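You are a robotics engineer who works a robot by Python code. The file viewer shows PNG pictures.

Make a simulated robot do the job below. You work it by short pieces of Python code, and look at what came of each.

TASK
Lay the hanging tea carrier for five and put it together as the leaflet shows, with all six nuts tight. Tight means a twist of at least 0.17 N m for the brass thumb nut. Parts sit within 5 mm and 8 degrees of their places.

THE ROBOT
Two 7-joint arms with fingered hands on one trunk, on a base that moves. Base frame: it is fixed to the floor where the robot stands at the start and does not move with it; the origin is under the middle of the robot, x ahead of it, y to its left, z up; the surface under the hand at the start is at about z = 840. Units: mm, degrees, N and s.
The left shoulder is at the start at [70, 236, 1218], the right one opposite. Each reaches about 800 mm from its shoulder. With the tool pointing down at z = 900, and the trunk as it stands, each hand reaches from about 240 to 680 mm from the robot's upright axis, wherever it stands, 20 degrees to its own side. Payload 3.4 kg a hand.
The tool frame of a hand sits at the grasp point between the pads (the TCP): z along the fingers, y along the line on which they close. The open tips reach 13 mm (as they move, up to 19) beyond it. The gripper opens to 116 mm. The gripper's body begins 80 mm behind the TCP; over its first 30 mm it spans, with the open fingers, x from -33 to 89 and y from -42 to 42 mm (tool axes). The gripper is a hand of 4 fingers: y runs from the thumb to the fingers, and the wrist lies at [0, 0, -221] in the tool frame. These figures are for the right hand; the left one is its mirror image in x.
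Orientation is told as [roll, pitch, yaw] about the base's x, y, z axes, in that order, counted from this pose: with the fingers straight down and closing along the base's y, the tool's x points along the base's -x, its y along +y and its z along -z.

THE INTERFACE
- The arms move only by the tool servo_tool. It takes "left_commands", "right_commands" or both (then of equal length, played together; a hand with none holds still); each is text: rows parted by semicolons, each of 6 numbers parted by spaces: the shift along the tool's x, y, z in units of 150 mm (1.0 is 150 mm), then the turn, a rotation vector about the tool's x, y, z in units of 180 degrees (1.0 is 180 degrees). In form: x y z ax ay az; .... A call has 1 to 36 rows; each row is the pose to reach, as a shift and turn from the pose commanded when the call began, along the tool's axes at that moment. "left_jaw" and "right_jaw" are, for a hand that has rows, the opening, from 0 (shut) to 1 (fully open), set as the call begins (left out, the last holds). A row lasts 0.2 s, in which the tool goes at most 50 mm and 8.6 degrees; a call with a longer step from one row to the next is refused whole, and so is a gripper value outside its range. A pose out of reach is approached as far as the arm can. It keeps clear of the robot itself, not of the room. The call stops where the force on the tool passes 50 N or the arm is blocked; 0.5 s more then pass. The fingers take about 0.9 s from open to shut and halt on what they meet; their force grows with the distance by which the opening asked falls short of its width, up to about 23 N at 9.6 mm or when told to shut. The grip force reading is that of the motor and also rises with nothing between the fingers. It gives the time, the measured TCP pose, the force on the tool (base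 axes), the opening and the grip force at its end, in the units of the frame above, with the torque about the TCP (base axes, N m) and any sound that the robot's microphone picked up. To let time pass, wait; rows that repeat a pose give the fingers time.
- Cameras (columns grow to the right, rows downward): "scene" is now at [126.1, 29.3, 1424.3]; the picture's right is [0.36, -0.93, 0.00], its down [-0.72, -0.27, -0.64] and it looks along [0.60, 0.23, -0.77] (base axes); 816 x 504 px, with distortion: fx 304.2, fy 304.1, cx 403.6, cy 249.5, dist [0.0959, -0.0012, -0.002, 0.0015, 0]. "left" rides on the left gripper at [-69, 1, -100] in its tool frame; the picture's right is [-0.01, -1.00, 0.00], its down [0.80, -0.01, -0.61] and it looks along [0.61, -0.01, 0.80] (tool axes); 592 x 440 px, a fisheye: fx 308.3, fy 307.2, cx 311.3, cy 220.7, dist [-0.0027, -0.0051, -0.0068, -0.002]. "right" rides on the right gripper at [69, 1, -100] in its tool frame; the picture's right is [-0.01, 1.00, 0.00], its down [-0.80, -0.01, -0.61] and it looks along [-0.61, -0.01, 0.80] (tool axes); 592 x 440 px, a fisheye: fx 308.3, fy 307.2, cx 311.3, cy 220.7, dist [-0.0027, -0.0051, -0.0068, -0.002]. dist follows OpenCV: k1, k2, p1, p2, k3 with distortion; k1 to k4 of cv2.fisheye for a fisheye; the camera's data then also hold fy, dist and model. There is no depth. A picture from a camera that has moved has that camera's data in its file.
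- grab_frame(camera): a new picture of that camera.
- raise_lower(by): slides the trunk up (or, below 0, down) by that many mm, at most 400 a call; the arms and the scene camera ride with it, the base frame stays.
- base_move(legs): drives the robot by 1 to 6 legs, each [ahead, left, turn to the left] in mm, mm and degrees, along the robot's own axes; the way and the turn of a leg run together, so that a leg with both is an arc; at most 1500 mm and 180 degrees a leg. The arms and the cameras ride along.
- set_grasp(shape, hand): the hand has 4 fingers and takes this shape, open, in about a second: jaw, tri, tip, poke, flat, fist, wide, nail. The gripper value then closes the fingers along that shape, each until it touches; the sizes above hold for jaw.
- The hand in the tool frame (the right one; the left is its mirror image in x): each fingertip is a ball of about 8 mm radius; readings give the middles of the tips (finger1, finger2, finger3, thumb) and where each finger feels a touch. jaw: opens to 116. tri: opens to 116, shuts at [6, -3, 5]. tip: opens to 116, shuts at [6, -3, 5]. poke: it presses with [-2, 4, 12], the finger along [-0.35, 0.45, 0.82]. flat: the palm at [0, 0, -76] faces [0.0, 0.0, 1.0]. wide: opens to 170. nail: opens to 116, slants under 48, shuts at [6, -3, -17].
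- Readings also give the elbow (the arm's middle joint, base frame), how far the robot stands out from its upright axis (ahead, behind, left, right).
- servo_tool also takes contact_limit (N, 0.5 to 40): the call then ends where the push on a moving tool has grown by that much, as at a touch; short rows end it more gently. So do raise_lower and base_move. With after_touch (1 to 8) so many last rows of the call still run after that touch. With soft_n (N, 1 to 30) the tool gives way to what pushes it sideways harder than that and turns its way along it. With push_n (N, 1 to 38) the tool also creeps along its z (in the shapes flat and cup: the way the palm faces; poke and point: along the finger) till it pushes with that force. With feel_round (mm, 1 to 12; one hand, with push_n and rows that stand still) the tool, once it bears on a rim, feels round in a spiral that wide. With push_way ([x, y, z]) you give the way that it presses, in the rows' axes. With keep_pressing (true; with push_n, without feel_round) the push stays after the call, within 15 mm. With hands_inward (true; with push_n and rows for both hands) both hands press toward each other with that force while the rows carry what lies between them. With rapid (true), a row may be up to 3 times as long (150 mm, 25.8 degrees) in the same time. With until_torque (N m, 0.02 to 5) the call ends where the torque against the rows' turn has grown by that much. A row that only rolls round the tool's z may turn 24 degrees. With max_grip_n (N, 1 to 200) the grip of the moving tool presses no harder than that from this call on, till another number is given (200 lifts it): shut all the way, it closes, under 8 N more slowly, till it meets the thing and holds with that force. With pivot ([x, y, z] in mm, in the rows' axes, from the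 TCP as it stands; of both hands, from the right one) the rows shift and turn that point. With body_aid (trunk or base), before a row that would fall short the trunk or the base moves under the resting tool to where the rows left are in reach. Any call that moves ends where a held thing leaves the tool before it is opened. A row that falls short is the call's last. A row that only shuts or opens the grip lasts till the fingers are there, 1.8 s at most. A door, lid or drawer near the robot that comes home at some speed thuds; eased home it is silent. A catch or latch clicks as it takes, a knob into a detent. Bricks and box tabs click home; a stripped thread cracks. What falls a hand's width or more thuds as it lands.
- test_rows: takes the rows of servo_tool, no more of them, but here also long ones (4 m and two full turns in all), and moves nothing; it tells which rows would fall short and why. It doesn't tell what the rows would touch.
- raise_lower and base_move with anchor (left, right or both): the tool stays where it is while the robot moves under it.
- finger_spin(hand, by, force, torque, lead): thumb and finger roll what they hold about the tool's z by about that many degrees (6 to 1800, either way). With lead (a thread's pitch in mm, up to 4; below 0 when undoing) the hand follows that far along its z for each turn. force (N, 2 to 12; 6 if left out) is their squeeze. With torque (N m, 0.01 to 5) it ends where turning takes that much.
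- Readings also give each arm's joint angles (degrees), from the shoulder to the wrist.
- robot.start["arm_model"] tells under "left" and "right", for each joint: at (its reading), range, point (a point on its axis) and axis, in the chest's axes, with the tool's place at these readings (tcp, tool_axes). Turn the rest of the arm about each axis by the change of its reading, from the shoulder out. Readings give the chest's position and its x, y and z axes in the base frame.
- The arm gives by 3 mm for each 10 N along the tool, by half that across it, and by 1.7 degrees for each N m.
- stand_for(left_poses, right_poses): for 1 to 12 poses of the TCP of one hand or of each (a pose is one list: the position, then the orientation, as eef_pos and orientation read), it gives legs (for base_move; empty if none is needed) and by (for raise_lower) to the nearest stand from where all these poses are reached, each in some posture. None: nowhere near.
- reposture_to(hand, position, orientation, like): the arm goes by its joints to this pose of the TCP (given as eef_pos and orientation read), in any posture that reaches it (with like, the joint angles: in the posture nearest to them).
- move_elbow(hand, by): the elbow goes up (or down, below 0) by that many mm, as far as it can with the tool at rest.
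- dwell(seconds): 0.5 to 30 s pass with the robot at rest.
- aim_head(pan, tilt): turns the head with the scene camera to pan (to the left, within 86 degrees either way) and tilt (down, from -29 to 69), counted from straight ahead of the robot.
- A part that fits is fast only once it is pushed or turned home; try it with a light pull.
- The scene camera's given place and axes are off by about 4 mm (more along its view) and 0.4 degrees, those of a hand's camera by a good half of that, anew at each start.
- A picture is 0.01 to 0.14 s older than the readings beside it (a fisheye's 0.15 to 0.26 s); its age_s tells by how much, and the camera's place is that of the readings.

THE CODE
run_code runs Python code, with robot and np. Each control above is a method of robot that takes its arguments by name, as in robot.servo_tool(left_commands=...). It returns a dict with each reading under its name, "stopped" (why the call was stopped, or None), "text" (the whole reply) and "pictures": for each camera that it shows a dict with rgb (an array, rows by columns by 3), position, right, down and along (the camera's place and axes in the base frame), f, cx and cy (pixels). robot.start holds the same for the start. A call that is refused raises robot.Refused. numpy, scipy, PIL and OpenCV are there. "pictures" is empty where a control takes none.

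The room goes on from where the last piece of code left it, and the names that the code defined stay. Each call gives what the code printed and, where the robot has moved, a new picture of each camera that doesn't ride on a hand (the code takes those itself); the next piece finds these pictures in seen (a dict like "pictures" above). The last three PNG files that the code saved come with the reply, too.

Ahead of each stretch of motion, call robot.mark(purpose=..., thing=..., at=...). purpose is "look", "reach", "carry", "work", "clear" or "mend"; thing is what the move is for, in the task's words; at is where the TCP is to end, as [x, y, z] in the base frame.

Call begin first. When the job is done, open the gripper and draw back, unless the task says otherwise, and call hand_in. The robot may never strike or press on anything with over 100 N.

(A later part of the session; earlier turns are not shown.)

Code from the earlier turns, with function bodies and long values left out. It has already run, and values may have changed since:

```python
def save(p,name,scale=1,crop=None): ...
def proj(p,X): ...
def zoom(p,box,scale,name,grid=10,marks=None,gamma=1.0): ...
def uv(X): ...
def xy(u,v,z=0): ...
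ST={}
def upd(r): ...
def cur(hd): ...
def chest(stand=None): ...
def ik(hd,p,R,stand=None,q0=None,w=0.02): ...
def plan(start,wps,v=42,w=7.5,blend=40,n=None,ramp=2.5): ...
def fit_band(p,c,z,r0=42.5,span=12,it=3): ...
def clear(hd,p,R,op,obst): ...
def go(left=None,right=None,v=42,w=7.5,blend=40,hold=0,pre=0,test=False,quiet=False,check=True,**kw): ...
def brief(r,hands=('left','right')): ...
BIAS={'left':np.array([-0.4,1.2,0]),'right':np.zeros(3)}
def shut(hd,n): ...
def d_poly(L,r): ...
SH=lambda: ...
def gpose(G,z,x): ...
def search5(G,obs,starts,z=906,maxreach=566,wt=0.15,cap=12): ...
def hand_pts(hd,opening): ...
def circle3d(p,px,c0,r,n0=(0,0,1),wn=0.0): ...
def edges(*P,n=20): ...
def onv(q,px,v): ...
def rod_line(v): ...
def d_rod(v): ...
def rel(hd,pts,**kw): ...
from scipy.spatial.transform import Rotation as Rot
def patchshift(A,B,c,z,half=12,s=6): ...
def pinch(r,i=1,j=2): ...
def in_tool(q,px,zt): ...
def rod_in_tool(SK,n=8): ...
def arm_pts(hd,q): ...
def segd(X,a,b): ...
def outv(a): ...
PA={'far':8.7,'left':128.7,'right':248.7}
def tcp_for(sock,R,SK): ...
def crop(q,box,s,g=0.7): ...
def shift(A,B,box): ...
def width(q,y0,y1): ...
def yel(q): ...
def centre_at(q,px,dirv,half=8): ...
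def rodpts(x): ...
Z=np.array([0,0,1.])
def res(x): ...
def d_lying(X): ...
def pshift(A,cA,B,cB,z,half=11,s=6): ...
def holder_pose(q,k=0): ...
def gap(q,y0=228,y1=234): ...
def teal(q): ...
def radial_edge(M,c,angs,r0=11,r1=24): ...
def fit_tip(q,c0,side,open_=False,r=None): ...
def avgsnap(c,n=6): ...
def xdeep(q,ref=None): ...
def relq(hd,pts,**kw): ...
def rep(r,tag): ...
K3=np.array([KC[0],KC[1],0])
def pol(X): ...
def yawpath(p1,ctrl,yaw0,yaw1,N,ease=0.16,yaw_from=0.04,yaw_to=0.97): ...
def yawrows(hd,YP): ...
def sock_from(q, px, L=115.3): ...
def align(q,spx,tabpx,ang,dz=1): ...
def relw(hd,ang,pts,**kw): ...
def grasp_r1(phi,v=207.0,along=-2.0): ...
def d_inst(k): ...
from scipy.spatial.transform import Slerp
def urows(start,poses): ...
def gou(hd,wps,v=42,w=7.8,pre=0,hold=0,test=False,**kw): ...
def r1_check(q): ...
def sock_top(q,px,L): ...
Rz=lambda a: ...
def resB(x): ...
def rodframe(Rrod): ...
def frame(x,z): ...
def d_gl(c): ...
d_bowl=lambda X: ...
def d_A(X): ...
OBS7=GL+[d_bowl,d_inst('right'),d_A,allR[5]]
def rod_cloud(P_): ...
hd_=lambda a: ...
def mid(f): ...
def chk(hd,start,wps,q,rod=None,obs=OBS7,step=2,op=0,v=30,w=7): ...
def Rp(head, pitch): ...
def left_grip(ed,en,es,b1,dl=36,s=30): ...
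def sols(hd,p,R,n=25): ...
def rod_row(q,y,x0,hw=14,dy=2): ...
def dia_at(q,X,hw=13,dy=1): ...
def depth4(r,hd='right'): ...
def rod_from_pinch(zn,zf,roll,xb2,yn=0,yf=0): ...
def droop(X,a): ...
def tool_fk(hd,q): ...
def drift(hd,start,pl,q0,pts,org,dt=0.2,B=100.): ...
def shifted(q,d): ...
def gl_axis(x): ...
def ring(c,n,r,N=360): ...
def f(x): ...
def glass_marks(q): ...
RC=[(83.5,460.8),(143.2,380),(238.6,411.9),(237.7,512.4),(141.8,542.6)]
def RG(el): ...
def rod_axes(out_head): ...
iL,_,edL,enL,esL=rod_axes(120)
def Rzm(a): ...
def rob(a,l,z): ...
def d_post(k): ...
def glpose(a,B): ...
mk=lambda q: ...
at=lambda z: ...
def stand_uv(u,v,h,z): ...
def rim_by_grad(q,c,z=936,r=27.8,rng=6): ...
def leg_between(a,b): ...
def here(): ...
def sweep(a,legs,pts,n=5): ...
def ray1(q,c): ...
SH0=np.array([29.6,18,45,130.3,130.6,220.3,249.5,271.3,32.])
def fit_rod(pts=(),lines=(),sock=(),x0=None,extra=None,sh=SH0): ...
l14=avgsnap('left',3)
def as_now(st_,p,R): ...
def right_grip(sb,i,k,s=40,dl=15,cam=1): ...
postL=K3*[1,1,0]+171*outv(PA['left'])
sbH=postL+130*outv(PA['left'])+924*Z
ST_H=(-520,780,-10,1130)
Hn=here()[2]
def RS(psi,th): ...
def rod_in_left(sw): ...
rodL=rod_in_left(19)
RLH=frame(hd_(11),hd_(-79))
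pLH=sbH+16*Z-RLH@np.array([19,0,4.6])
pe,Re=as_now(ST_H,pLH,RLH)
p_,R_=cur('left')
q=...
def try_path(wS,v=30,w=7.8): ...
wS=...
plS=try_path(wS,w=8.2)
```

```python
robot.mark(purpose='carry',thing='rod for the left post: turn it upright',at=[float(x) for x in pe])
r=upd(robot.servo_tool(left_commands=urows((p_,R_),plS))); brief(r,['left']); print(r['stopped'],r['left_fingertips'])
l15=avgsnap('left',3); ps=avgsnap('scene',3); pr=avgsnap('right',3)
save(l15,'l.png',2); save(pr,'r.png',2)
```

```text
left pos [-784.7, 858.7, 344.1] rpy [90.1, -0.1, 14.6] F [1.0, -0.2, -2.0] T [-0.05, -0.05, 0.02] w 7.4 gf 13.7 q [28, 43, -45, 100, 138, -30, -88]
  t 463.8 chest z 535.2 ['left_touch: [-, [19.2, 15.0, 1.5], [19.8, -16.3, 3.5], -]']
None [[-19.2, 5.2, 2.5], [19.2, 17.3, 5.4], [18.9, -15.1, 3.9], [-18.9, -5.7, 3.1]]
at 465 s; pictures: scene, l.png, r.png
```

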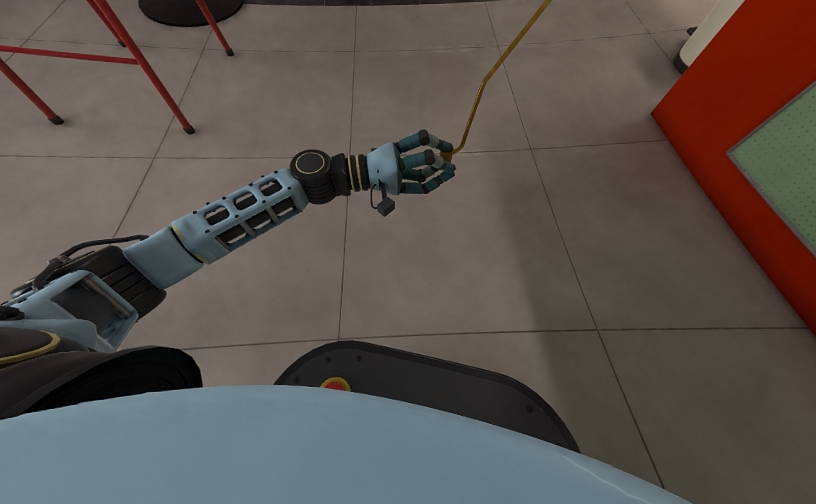

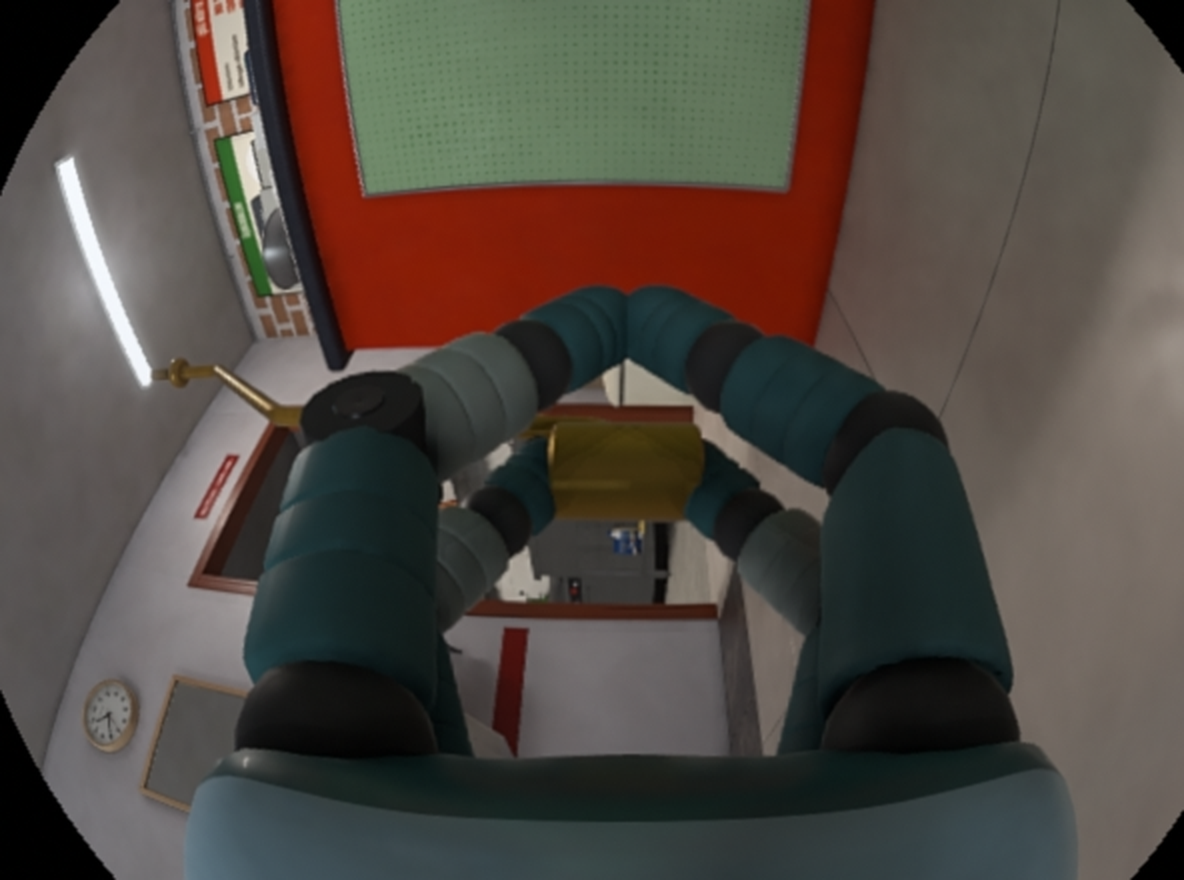

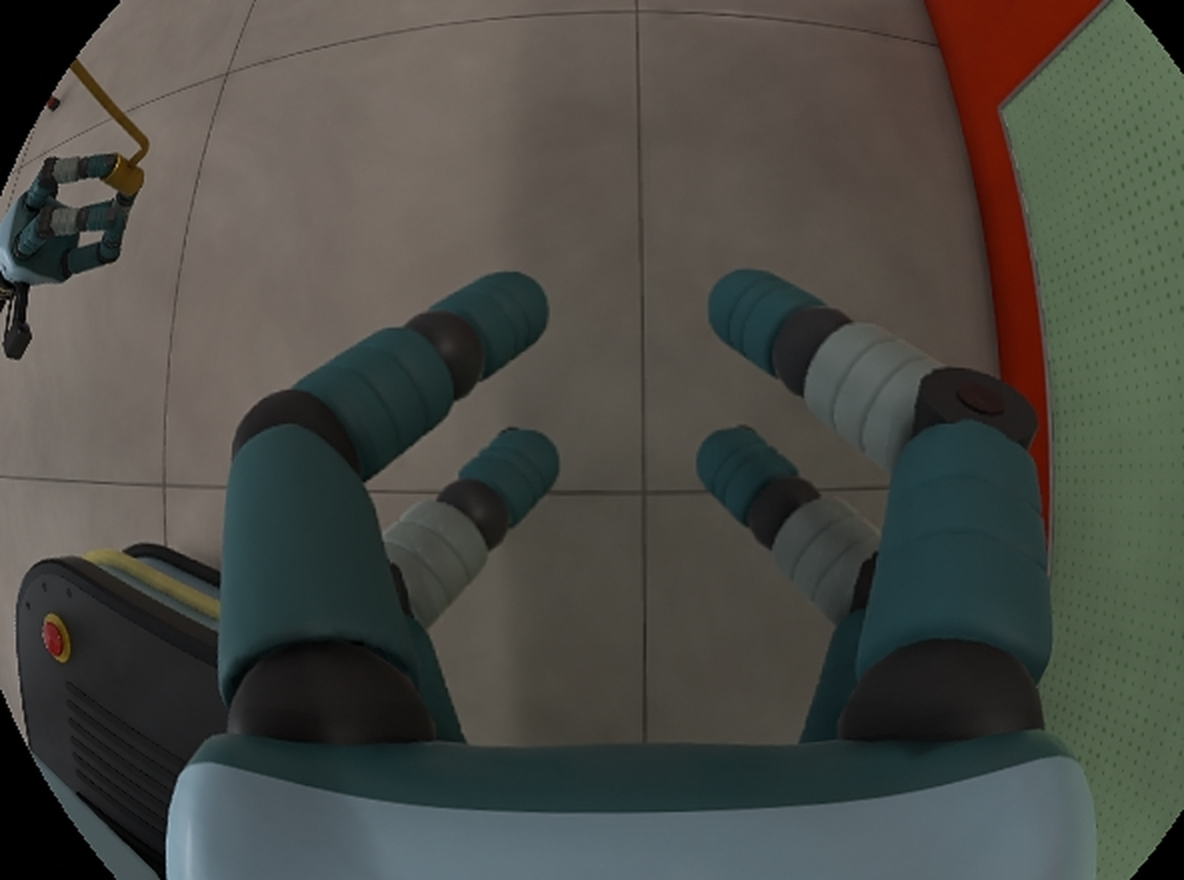

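```python
legs=[leg_between(here(),ST_H[:3])]; print(legs)
sweep(here(),legs,[(445,-347),(625,-65),(28,-506),(460,250)],n=6)
robot.mark(purpose='carry',thing='rod for the left post: back to the table',at=[float(x) for x in pLH])
r=upd(robot.raise_lower(by=400)); r=upd(robot.raise_lower(by=float(1130-ST['chest position'][2]))); brief(r)
r=upd(robot.aim_head(pan=-8,tilt=36))
r=upd(robot.base_move(legs=legs)); brief(r); print(here(),r['stopped'],r['left_fingertips'])
l16=avgsnap('left',4); ps=avgsnap('scene',4); pr=avgsnap('right',3)
save(l16,'l.png',2); save(ps,'s.png',1.6)
```

```text
[[-134.19074735602825, 38.93430724627862, -175.10000000000002]]
[-460.  844.  136.] [[-538.0, 1403.0], [-864.0, 1325.0], [-128.0, 1227.0], [-964.0, 984.0]]
[-454.  821.  107.] [[-250.0, 1348.0], [-572.0, 1439.0], [22.0, 994.0], [-826.0, 1190.0]]
[-460.  799.   78.] [[-25.0, 1159.0], [-261.0, 1395.0], [40.0, 717.0], [-605.0, 1302.0]]
[-475.  782.   48.] [[80.0, 884.0], [-12.0, 1206.0], [-79.0, 467.0], [-357.0, 1292.0]]
[-497.  775.   19.] [[37.0, 594.0], [114.0, 919.0], [-305.0, 307.0], [-145.0, 1163.0]]
[-520.  780.  -10.] [[-142.0, 361.0], [84.0, 607.0], [-580.0, 277.0], [-24.0, 946.0]]
left pos [-784.7, 857.9, 938.0] rpy [90.0, -0.1, 14.5] F [0.8, 0.9, -0.8] T [-0.04, -0.07, 0.02] w 7.4 gf 14.4 q [29, 44, -46, 100, 140, -30, -89]
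right pos [-668.6, 1228.0, 1097.2] rpy [0.2, 40.1, 8.5] F [-0.3, -0.3, 0.6] T [0.0, -0.03, -0.03] w 30.8 gf 0.0 q [64, 103, -38, 127, 100, -68, 106]
  t 473.6 chest z 1128.9 ['left_touch: [-, [18.6, 14.4, 1.5], [19.3, -15.4, 3.1], -]']
left pos [222.0, 785.3, 938.7] rpy [90.0, 0.0, -157.2] F [0.5, -0.8, -1.9] T [0.06, 0.09, 0.03] w 7.4 gf 13.6 q [29, 44, -46, 100, 140, -30, -89]
right pos [161.7, 404.0, 1099.1] rpy [0.0, 40.1, -163.3] F [-0.2, 0.9, -0.6] T [0.01, 0.0, -0.02] w 30.8 gf 0.0 q [64, 103, -38, 127, 100, -68, 106]
  t 482.6 chest z 1127.6 ['left_touch: [-, [19.0, 16.1, 0.8], [18.8, -16.6, 3.9], -]', 'cut short: leg 1']
(np.float64(-518.6306571328437), np.float64(774.1559618721353), -6.799999999999999) None [[-19.2, 5.2, 2.5], [18.9, 15.9, 5.5], [18.9, -15.1, 3.9], [-18.9, -5.7, 3.1]]
at 485 s; pictures: scene, l.png, s.png
```

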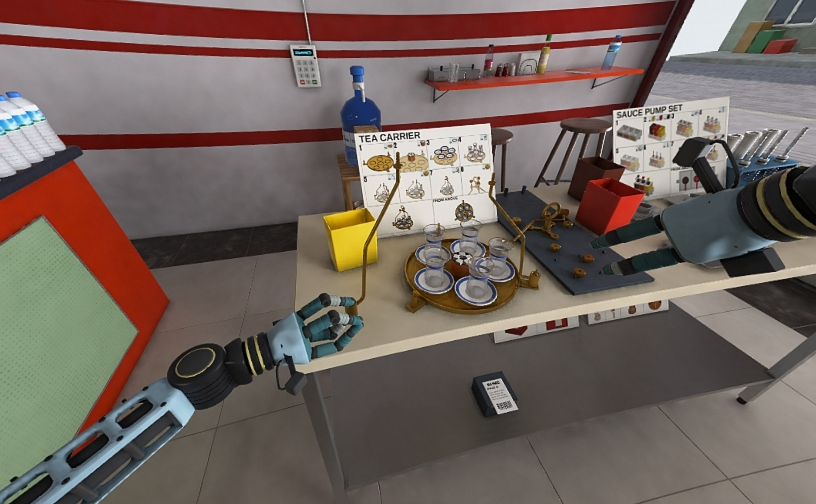

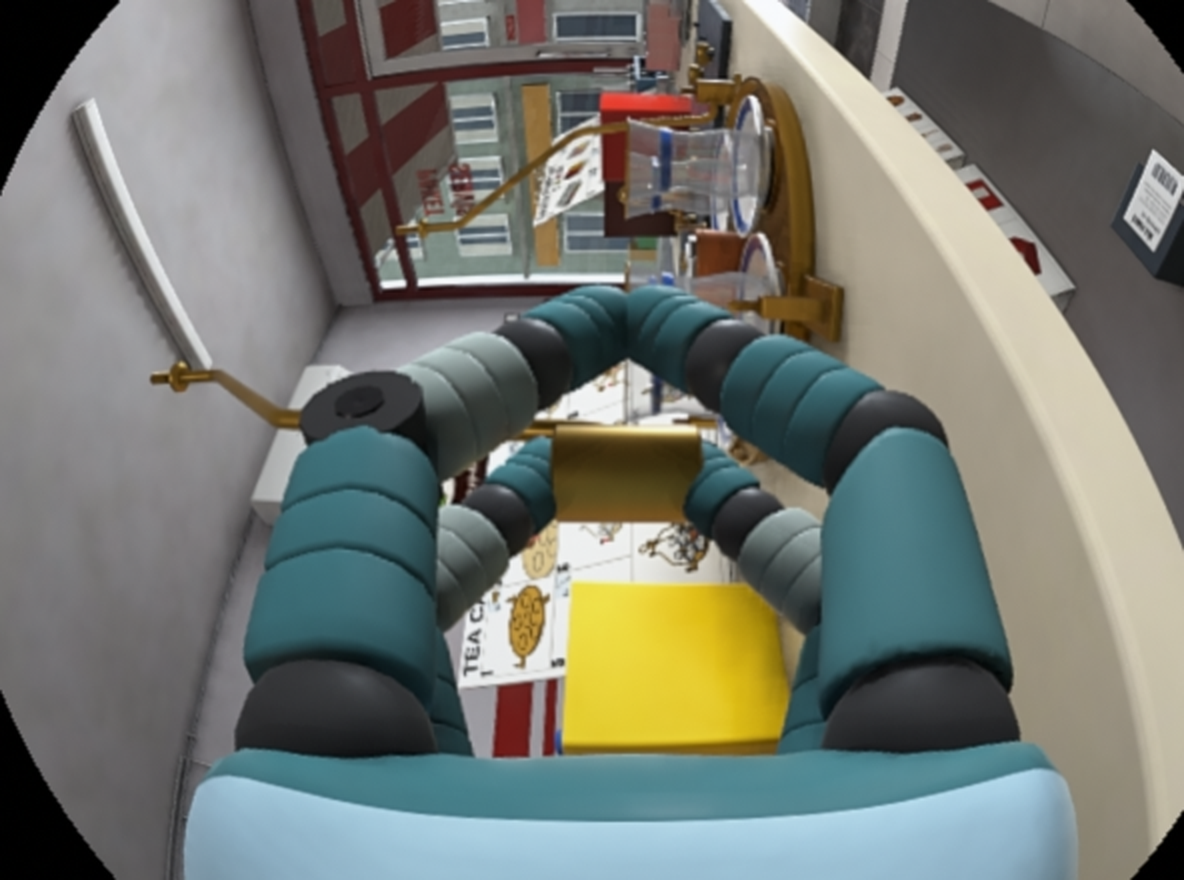

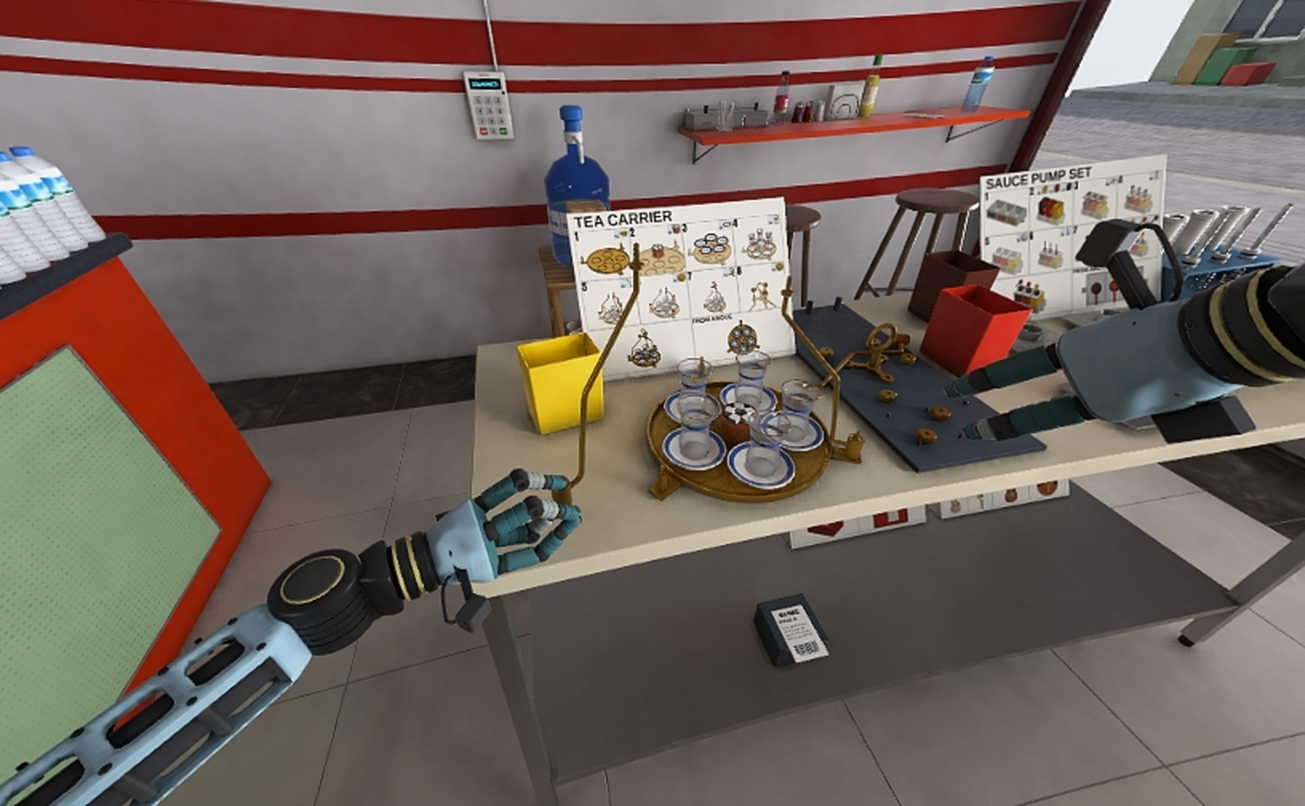

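```python
def post_marks(k,r=172):
    c=K3*[1,1,0]+r*outv(PA[k]); o=outv(PA[k]); t=outv(PA[k]+90)
    return np.array([c+892*Z,c+878*Z]+[c+13.4*o+s*12.65*t+845*Z for s in(-1,1)])
p_,R_=cur('left')
MK=np.vstack([post_marks('left',171),post_marks('right',175),post_marks('far')]+[ring(xy(*c_,860),np.array([1e-6,0,1]),41.8,13) for c_ in RC])
zoom(ps,(395,215,550,325),8,'a.png',grid=20,marks=proj(ps,MK))
zoom(l16,(300,30,440,200),7,'b.png',grid=20,marks=proj(l16,MK))
zoom(ps,(330,140,430,335),6,'c.png',grid=20,marks=proj(ps,p_+rodL@R_.T))
for c_ in RC:
    f_=fit_band(ps,xy(*c_,860),860,span=10); print(c_,None if f_ is None else (np.round(uv(f_[0])[:2]-c_,1),round(f_[1],1),f_[3]))
```

```text
(83.5, 460.8) (array([ 0.7, -0.2]), np.float64(41.6), 30)
(143.2, 380) None
(238.6, 411.9) None
(237.7, 512.4) None
(141.8, 542.6) None
at 485 s; pictures: a.png, b.png, c.png
```

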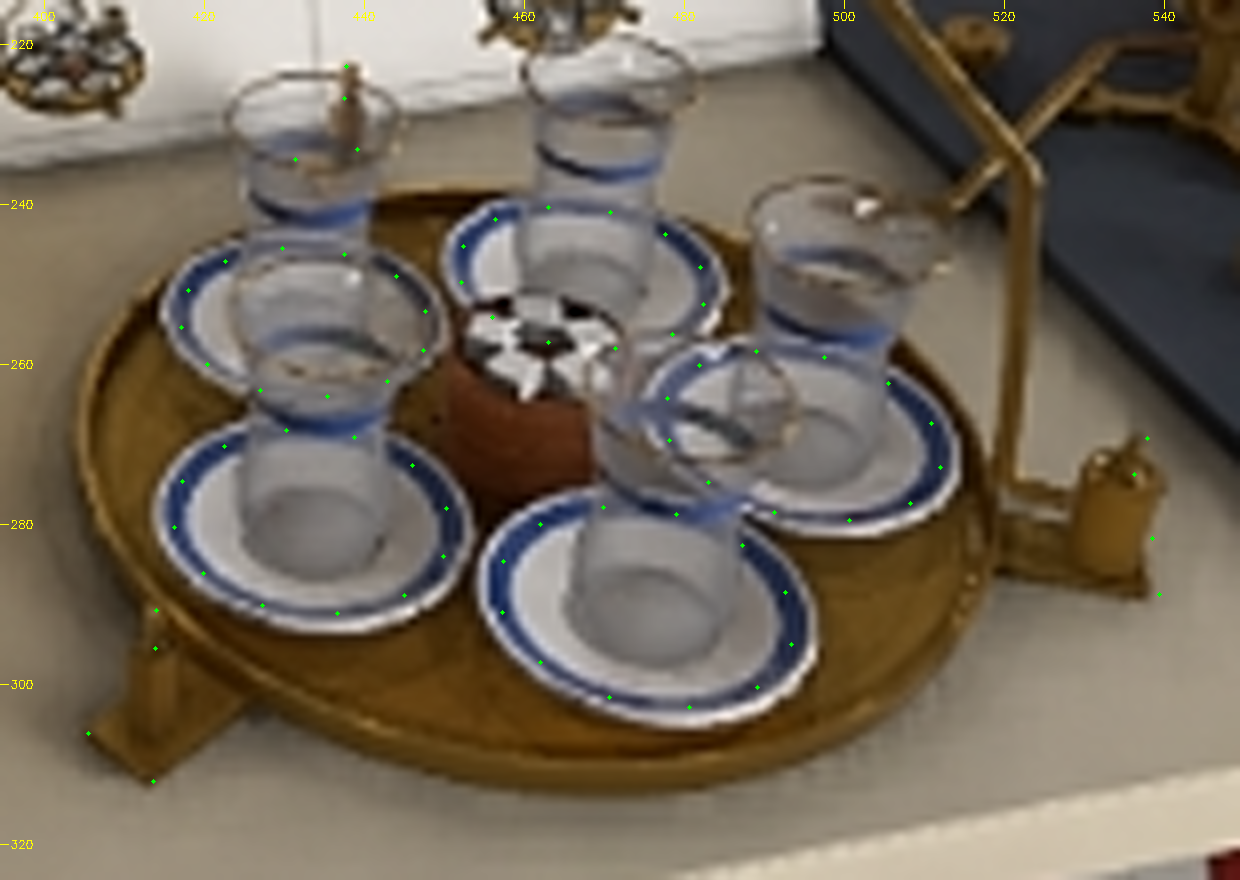

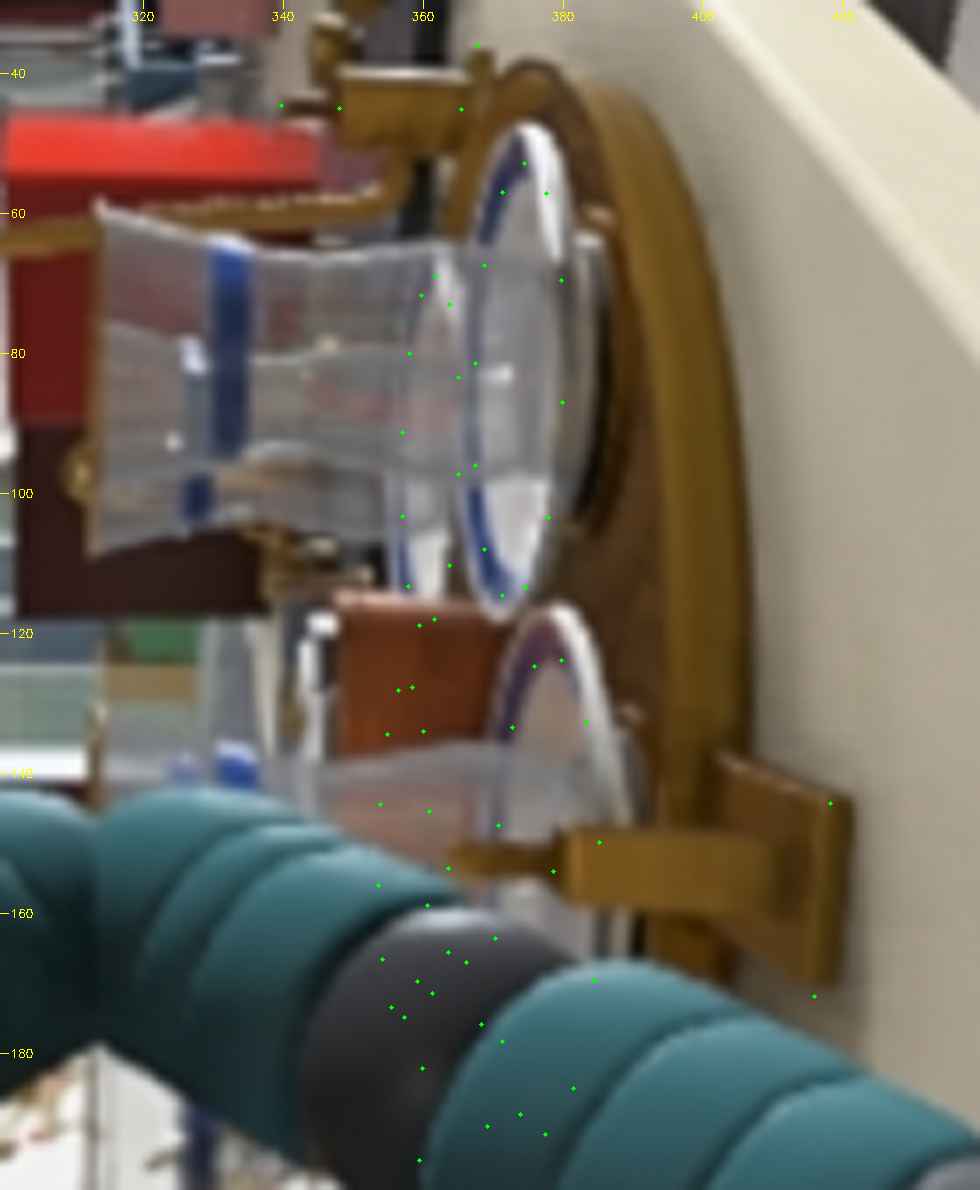

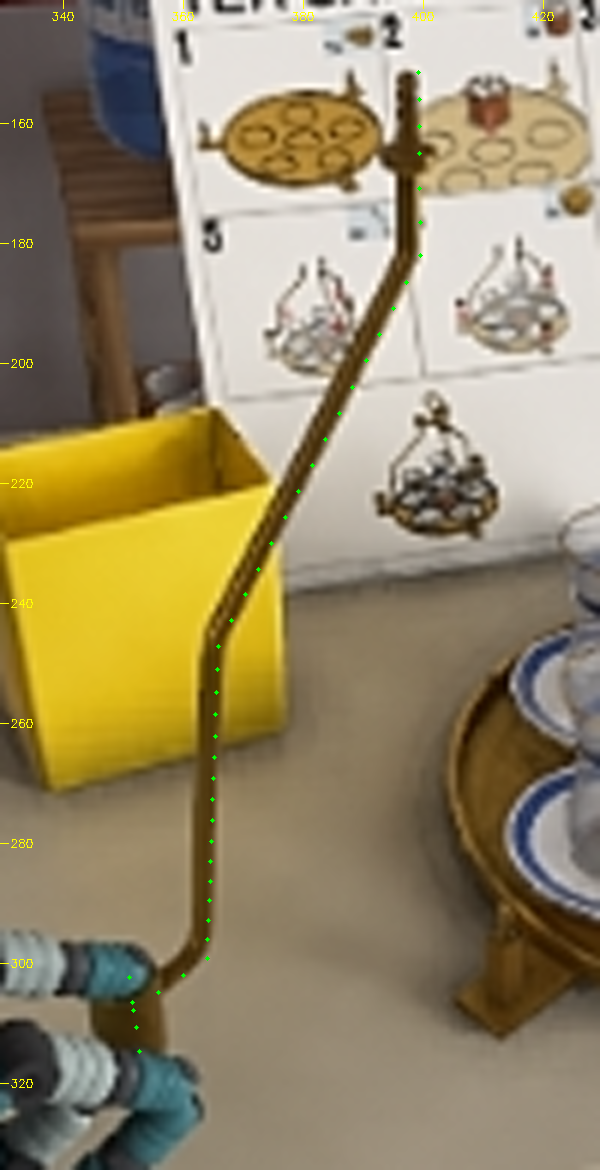

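```python
zoom(l16,(65,170,165,225),12,'a.png',grid=10,marks=proj(l16,p_+(rodL+BIAS['left'])@R_.T))
zoom(l16,(245,190,385,290),8,'b.png',grid=10,marks=proj(l16,p_+(rodL+BIAS['left'])@R_.T))
```

```text
at 485 s; pictures: a.png, b.png
```

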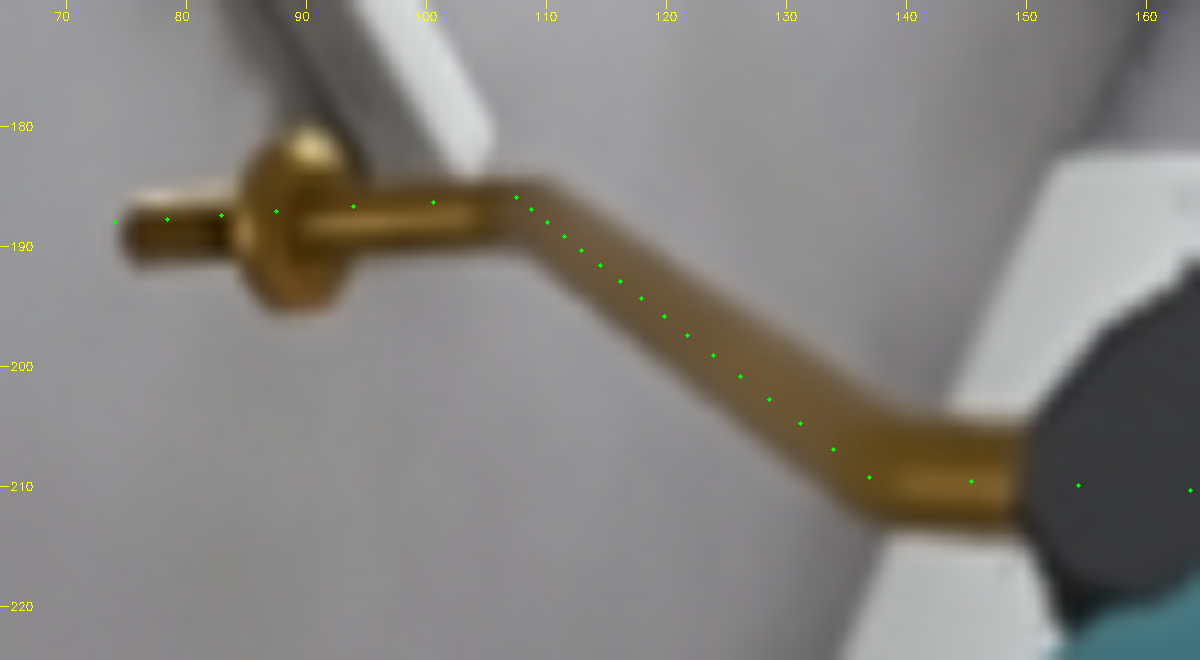

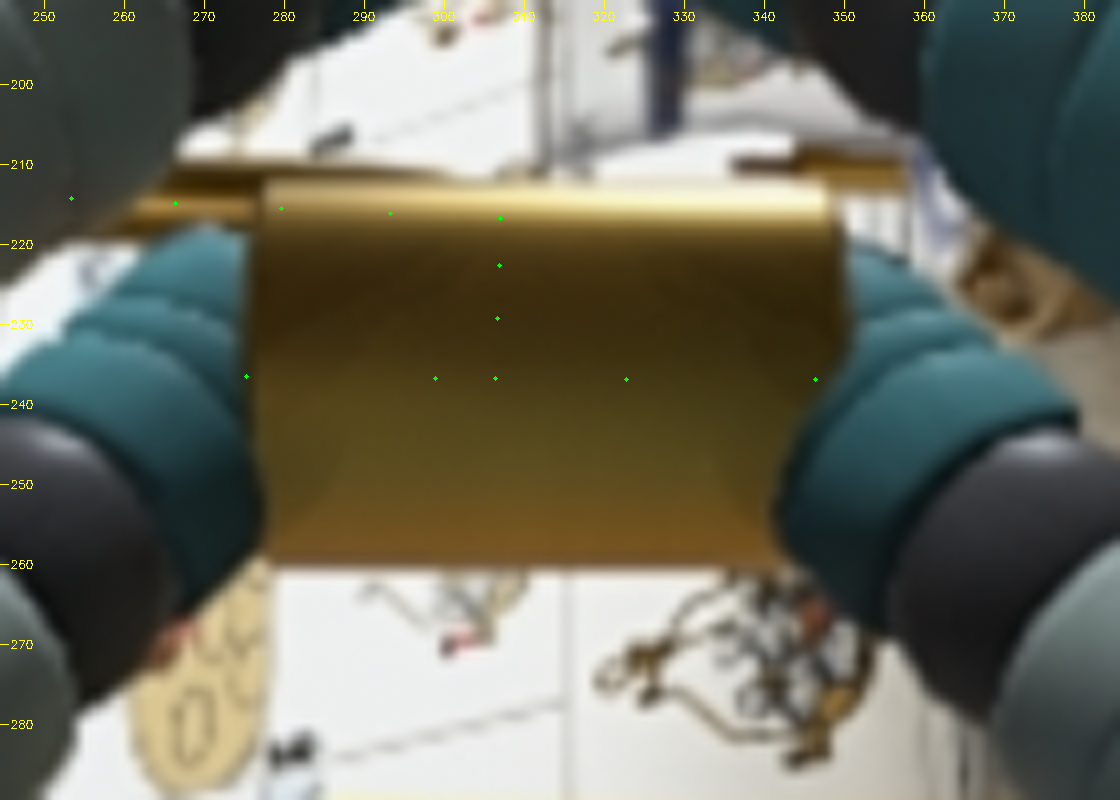

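```python
i0=R_@np.array([np.sin(np.radians(20)),0,np.cos(np.radians(20))]); x0=np.r_[p_+R_@np.array([19,-16,4.6]),Rot.from_matrix(frame(i0,R_[:,1])).as_rotvec()]
xL,P,Rr_,res_=fit_rod(pts=[(l16,'tip',(75,188.6),0.7),(l16,'col',(89.5,187.8),0.7),(l16,'b2',(109,187.3),1.2),(l16,'b1',(138.3,208.7),1.2),(ps,'tip',(397.2,151.7),2),(ps,'col',(397.2,165.5),2),(ps,'b2',(397.5,182),2),(ps,'b1',(365,245.5),2),(l16,'sb',(348.5,236.5),1),(l16,'st',(277,236),1)],
  lines=[(l16,('f1','b1'),(270,214.2),0.5),(l16,('f1','b1'),(146,209),0.5)],
  sock=[(l16,(285,212.2)),(l16,(340,212.3)),(l16,(285,260.3)),(l16,(335,260.6))],x0=x0)
print(np.round(res_,1))
PLt={k:(v-p_)@R_-BIAS['left'] for k,v in P.items()}; RLt=R_.T@Rr_
print({k:np.round(v,1).tolist() for k,v in PLt.items()}); print((RLt*1000).round())
RLH=frame(iL,Z)@RLt.T; pLH=sbH-RLH@PLt['sb']; print(pLH-p_,Rot.from_matrix(RLH@R_.T).as_rotvec(degrees=True))
tR,RRg=right_grip(sbH,iL,Z,s=40,dl=15,cam=-1); hvR=tR-42*RRg[:,2]
pR,RR=cur('right'); wR=[(xy(-90,520,1095),Slerp([0,1],Rot.from_matrix([RR,RRg]))(0.62).as_matrix(),40),(tR-80*RRg[:,2],RRg,20),(hvR,RRg)]
XH=rod_cloud(rodpts(np.r_[sbH,Rot.from_matrix(frame(iL,Z)).as_rotvec(),SH0])[0])[0]
HL=hand_pts('left',16); HLw=pLH+HL[:,:3]@RLH.T
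d_lh=lambda X:(np.linalg.norm(X[:,None]-HLw[None],axis=2)-HL[:,3]).min(1); d_rodH=lambda X:np.linalg.norm(X[:,None]-XH[None],axis=2).min(1)-4
q=chk('right',(pR,RR),wR,np.array(ST['right_joint angles']),op=24,v=42,w=7.8,step=3,obs=[OBS7[0],OBS7[4],OBS7[6],d_lh,d_rodH])
print(np.round(clear('right',tR,RRg,14,[d_lh]))); A=arm_pts('right',q); print('elbow',np.round(uv(A[3])))
go(left=[(pLH,RLH)],right=wR,w=7.8,test=True)
```

```text
[ 0.8  0.2 -0.5 -0.4  0.7  0.8 -0.4 -0.3  0.2 -0.2  0.5  0.8 -0.2 -1.3 -0.4 -0.2 -1.3 -0.3 -0.4 -1.2 -0.7 -1.3 -0.1 -1.8 -0.  -0.  -0.2 -0.   0.1  0.5  0.6
  0.9  0.   0.4  0.3  0.4]
{'sb': [16.1, -16.7, 1.6], 'st': [16.4, 15.3, 1.9], 'f0': [16.3, 1.3, 1.8], 'f1': [26.2, 1.0, 29.6], 'b1': [32.4, 113.1, 45.3], 'b2': [61.9, 202.0, 126.9], 'col': [62.2, 231.2, 127.2], 'tip': [62.4, 252.9, 127.4]}
[[ 336.  942.    9.]
 [ -13.   -5. 1000.]
 [ 942. -336.   10.]]
[  4.4 -25.6   1.8] [-0.4 -0.7 -4.2]
rows 23
[-111.  398. 1098.] [ 63.  99. -36. 132.  91. -69. 103.] 0.0  hand 223 fa-top 439
[-105.  434. 1097.] [ 62.  96. -36. 141.  77. -68.  97.] 0.0  hand 214 fa-top 443
[ -99.  469. 1096.] [ 54.  85. -28. 144.  65. -74.  84.] 15.3  hand 198 fa-top 438
[ -92.  503. 1096.] [ 44.  67. -20. 144.  52. -83.  60.] 32.5  hand 171 fa-top 428
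[ -75.  545. 1096.] [ 36.  48. -19. 144.  34. -86.  31.] 35.2  hand 137 fa-top 418
[ -50.  590. 1097.] [ 30.  40. -23. 144.  21. -75.   7.] 16.9  hand 99 fa-top 412
[ -20.  631. 1097.] [ 34.  41. -32. 140.  19. -64.  -7.] 0.0  hand 63 fa-top 399
[   9.  643. 1092.] [ 37.  37. -35. 133.  17. -62.  -9.] 0.0  hand 34 fa-top 376
[92.]
elbow [-337.  363.  959.]
23 rows: right hand would fall short: row 7, 8, 9, 10, 11, 12, 13, 14, 15, 16, 17, 18, 19, 20, 21, 22, 23 (row 7: joint 4 at its end (1 is at the shoulder); short by 4.0 mm and 2.0 degrees; another posture of the arm reaches the last pose; with body_aid the robot looks for a place from which the rows are in reach)
left fingertips at the last pose, as now bent (base frame): [[209.0, 753.0, 945.0], [246.0, 763.0, 957.0], [246.0, 764.0, 926.0], [210.0, 753.0, 934.0]]
right fingertips at the last pose, as now bent (base frame): [[237.0, 714.0, 1091.0], [252.0, 693.0, 1118.0], [263.0, 661.0, 1088.0], [247.0, 681.0, 1060.0]]
at 487 s; pictures: scene
```

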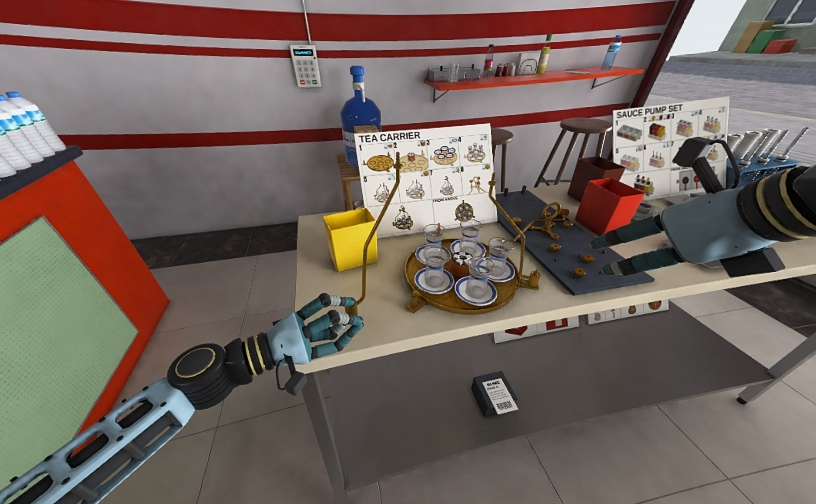

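```python
def fitL(l,s_obs=()):
    p_,R_=l['tcp']
    return lambda P,Rr_:list((((P['sb']+P['st'])/2-p_)@R_-BIAS['left']-np.array([19,-0.3,4.6]))/0.5)
xL,P,Rr_,res_=fit_rod(pts=[(l16,'tip',(75,188.6),0.7),(l16,'col',(89.5,187.8),0.7),(l16,'b2',(109,187.3),1.2),(l16,'b1',(138.3,208.7),1.2),(ps,'tip',(397.2,151.7),2),(ps,'col',(397.2,165.5),2),(ps,'b2',(397.5,182),2),(ps,'b1',(365,245.5),2),(l16,'sb',(348.5,236.5),1),(l16,'st',(277,236),1)],
  lines=[(l16,('f1','b1'),(270,214.2),0.5),(l16,('f1','b1'),(146,209),0.5)],x0=x0,extra=fitL(l16))
print(np.round(res_,1)); PLt={k:(v-p_)@R_-BIAS['left'] for k,v in P.items()}; RLt=R_.T@Rr_; print(PLt['sb'],(RLt*1000).round())
RLH=frame(iL,Z)@RLt.T; pLH=sbH-RLH@PLt['sb']; print(pLH-p_,Rot.from_matrix(RLH@R_.T).as_rotvec(degrees=True))
sl_=Slerp([0,1],Rot.from_matrix([RR,RRg]))
wR=[(xy(-45,430,1075),sl_(0.3).as_matrix(),40),(xy(-15,560,1075),sl_(0.72).as_matrix(),40),(tR-62*RRg[:,2],RRg,15),(hvR,RRg)]
q=chk('right',(pR,RR),wR,np.array(ST['right_joint angles']),op=24,v=42,w=7.8,step=3,obs=[OBS7[0],OBS7[4],OBS7[6],d_lh,d_rodH])
A=arm_pts('right',q); print('elbow',np.round(uv(A[3])))
go(left=[(pLH,RLH)],right=wR,w=7.8,test=True)
```

```text
[ 0.6  0.2 -0.4 -0.4  0.8  0.9 -0.3 -0.2  0.2  0.1  0.3  0.1 -0.  -1.6  0.3  0.  -1.7  0.5 -0.1 -1.6  0.1 -0.8 -0.8 -1.2 -0.  -0.2  0.3 -0.1 -0.1  0.1  0.9
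  0.7 -0.8 -0.7  0.3]
[ 18.6 -16.6   4.7] [[ 339.  941.   -0.]
 [  -3.    1. 1000.]
 [ 941. -339.    3.]]
[  1.2 -23.4   1.9] [-0.2 -0.1 -4.4]
rows 22
[ -93.  394. 1092.] [ 62.  95. -37. 129.  88. -70. 103.] 0.0  hand 206 fa-top 420
[ -58.  424. 1080.] [ 61.  86. -40. 133.  67. -69.  94.] 0.0  hand 168 fa-top 393
[ -37.  464. 1075.] [ 61.  78. -45. 138.  49. -69.  84.] 0.0  hand 145 fa-top 387
[ -26.  512. 1075.] [ 61.  71. -52. 141.  33. -69.  71.] 0.0  hand 119 fa-top 391
[ -17.  556. 1077.] [ 62.  66. -59. 141.  22. -65.  55.] 0.0  hand 83 fa-top 394
[ -12.  604. 1087.] [ 66.  61. -65. 139.  16. -60.  37.] 0.0  hand 57 fa-top 395
[   1.  640. 1093.] [ 71.  57. -70. 135.  16. -55.  22.] 0.0  hand 41 fa-top 382
[   9.  643. 1092.] [ 71.  55. -70. 133.  16. -54.  21.] 0.0  hand 34 fa-top 376
elbow [-329.  303. 1078.]
22 rows: every row is in reach
left fingertips at the last pose, as now bent (base frame): [[206.0, 755.0, 945.0], [243.0, 765.0, 956.0], [243.0, 766.0, 925.0], [206.0, 755.0, 934.0]]
right fingertips at the last pose, as now bent (base frame): [[237.0, 714.0, 1091.0], [252.0, 693.0, 1118.0], [263.0, 661.0, 1088.0], [247.0, 681.0, 1060.0]]
at 489 s; pictures: scene
```

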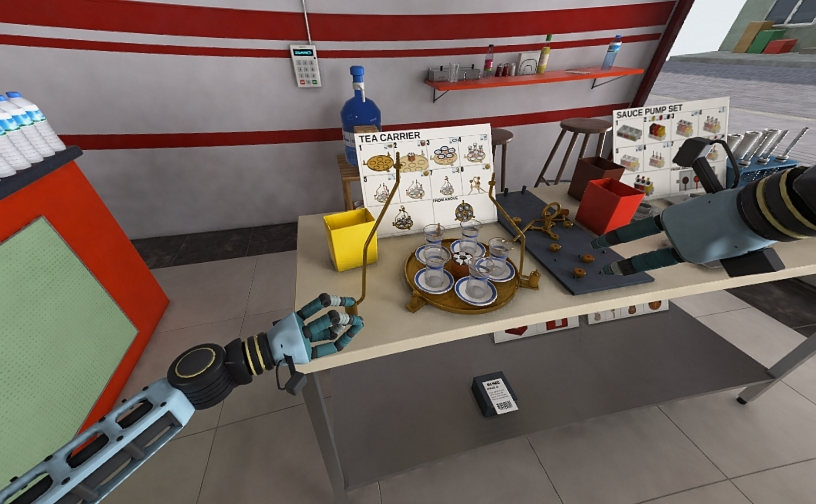

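```python
robot.mark(purpose='reach',thing='rod for the left post: take it from the left hand',at=[float(x) for x in tR])
r=go(left=[(pLH,RLH)],right=wR,w=7.8,right_jaw=18/116); print(r['stopped'])
r1_=avgsnap('right',4); l17=avgsnap('left',4); ps=avgsnap('scene',4)
pL_,RL_=cur('left'); XH=pL_+rod_cloud(PLt)[0]@RL_.T
zoom(r1_,(180,20,460,400),3,'r.png',grid=20,marks=proj(r1_,XH)); save(l17,'l.png',2); zoom(ps,(330,140,520,335),5,'s.png',grid=20,marks=proj(ps,XH))
```

```text
left pos [224.6, 763.1, 942.1] rpy [90.1, -0.2, -161.8] F [0.7, 0.2, -1.8] T [0.06, 0.05, 0.01] w 7.4 gf 13.6 q [33, 40, -48, 96, 138, -34, -88]
right pos [246.9, 685.4, 1090.1] rpy [74.8, -46.7, -51.8] F [0.6, 0.3, 0.7] T [0.0, 0.02, 0.01] w 18.8 gf 0.0 q [66, 55, -65, 134, 16, -55, 19]
  t 494.5 chest z 1130.8 ['left_touch: [-, [19.0, 15.4, 0.7], [18.9, -15.8, 3.8], -]']
None
at 496 s; pictures: scene, r.png, l.png, s.png
```

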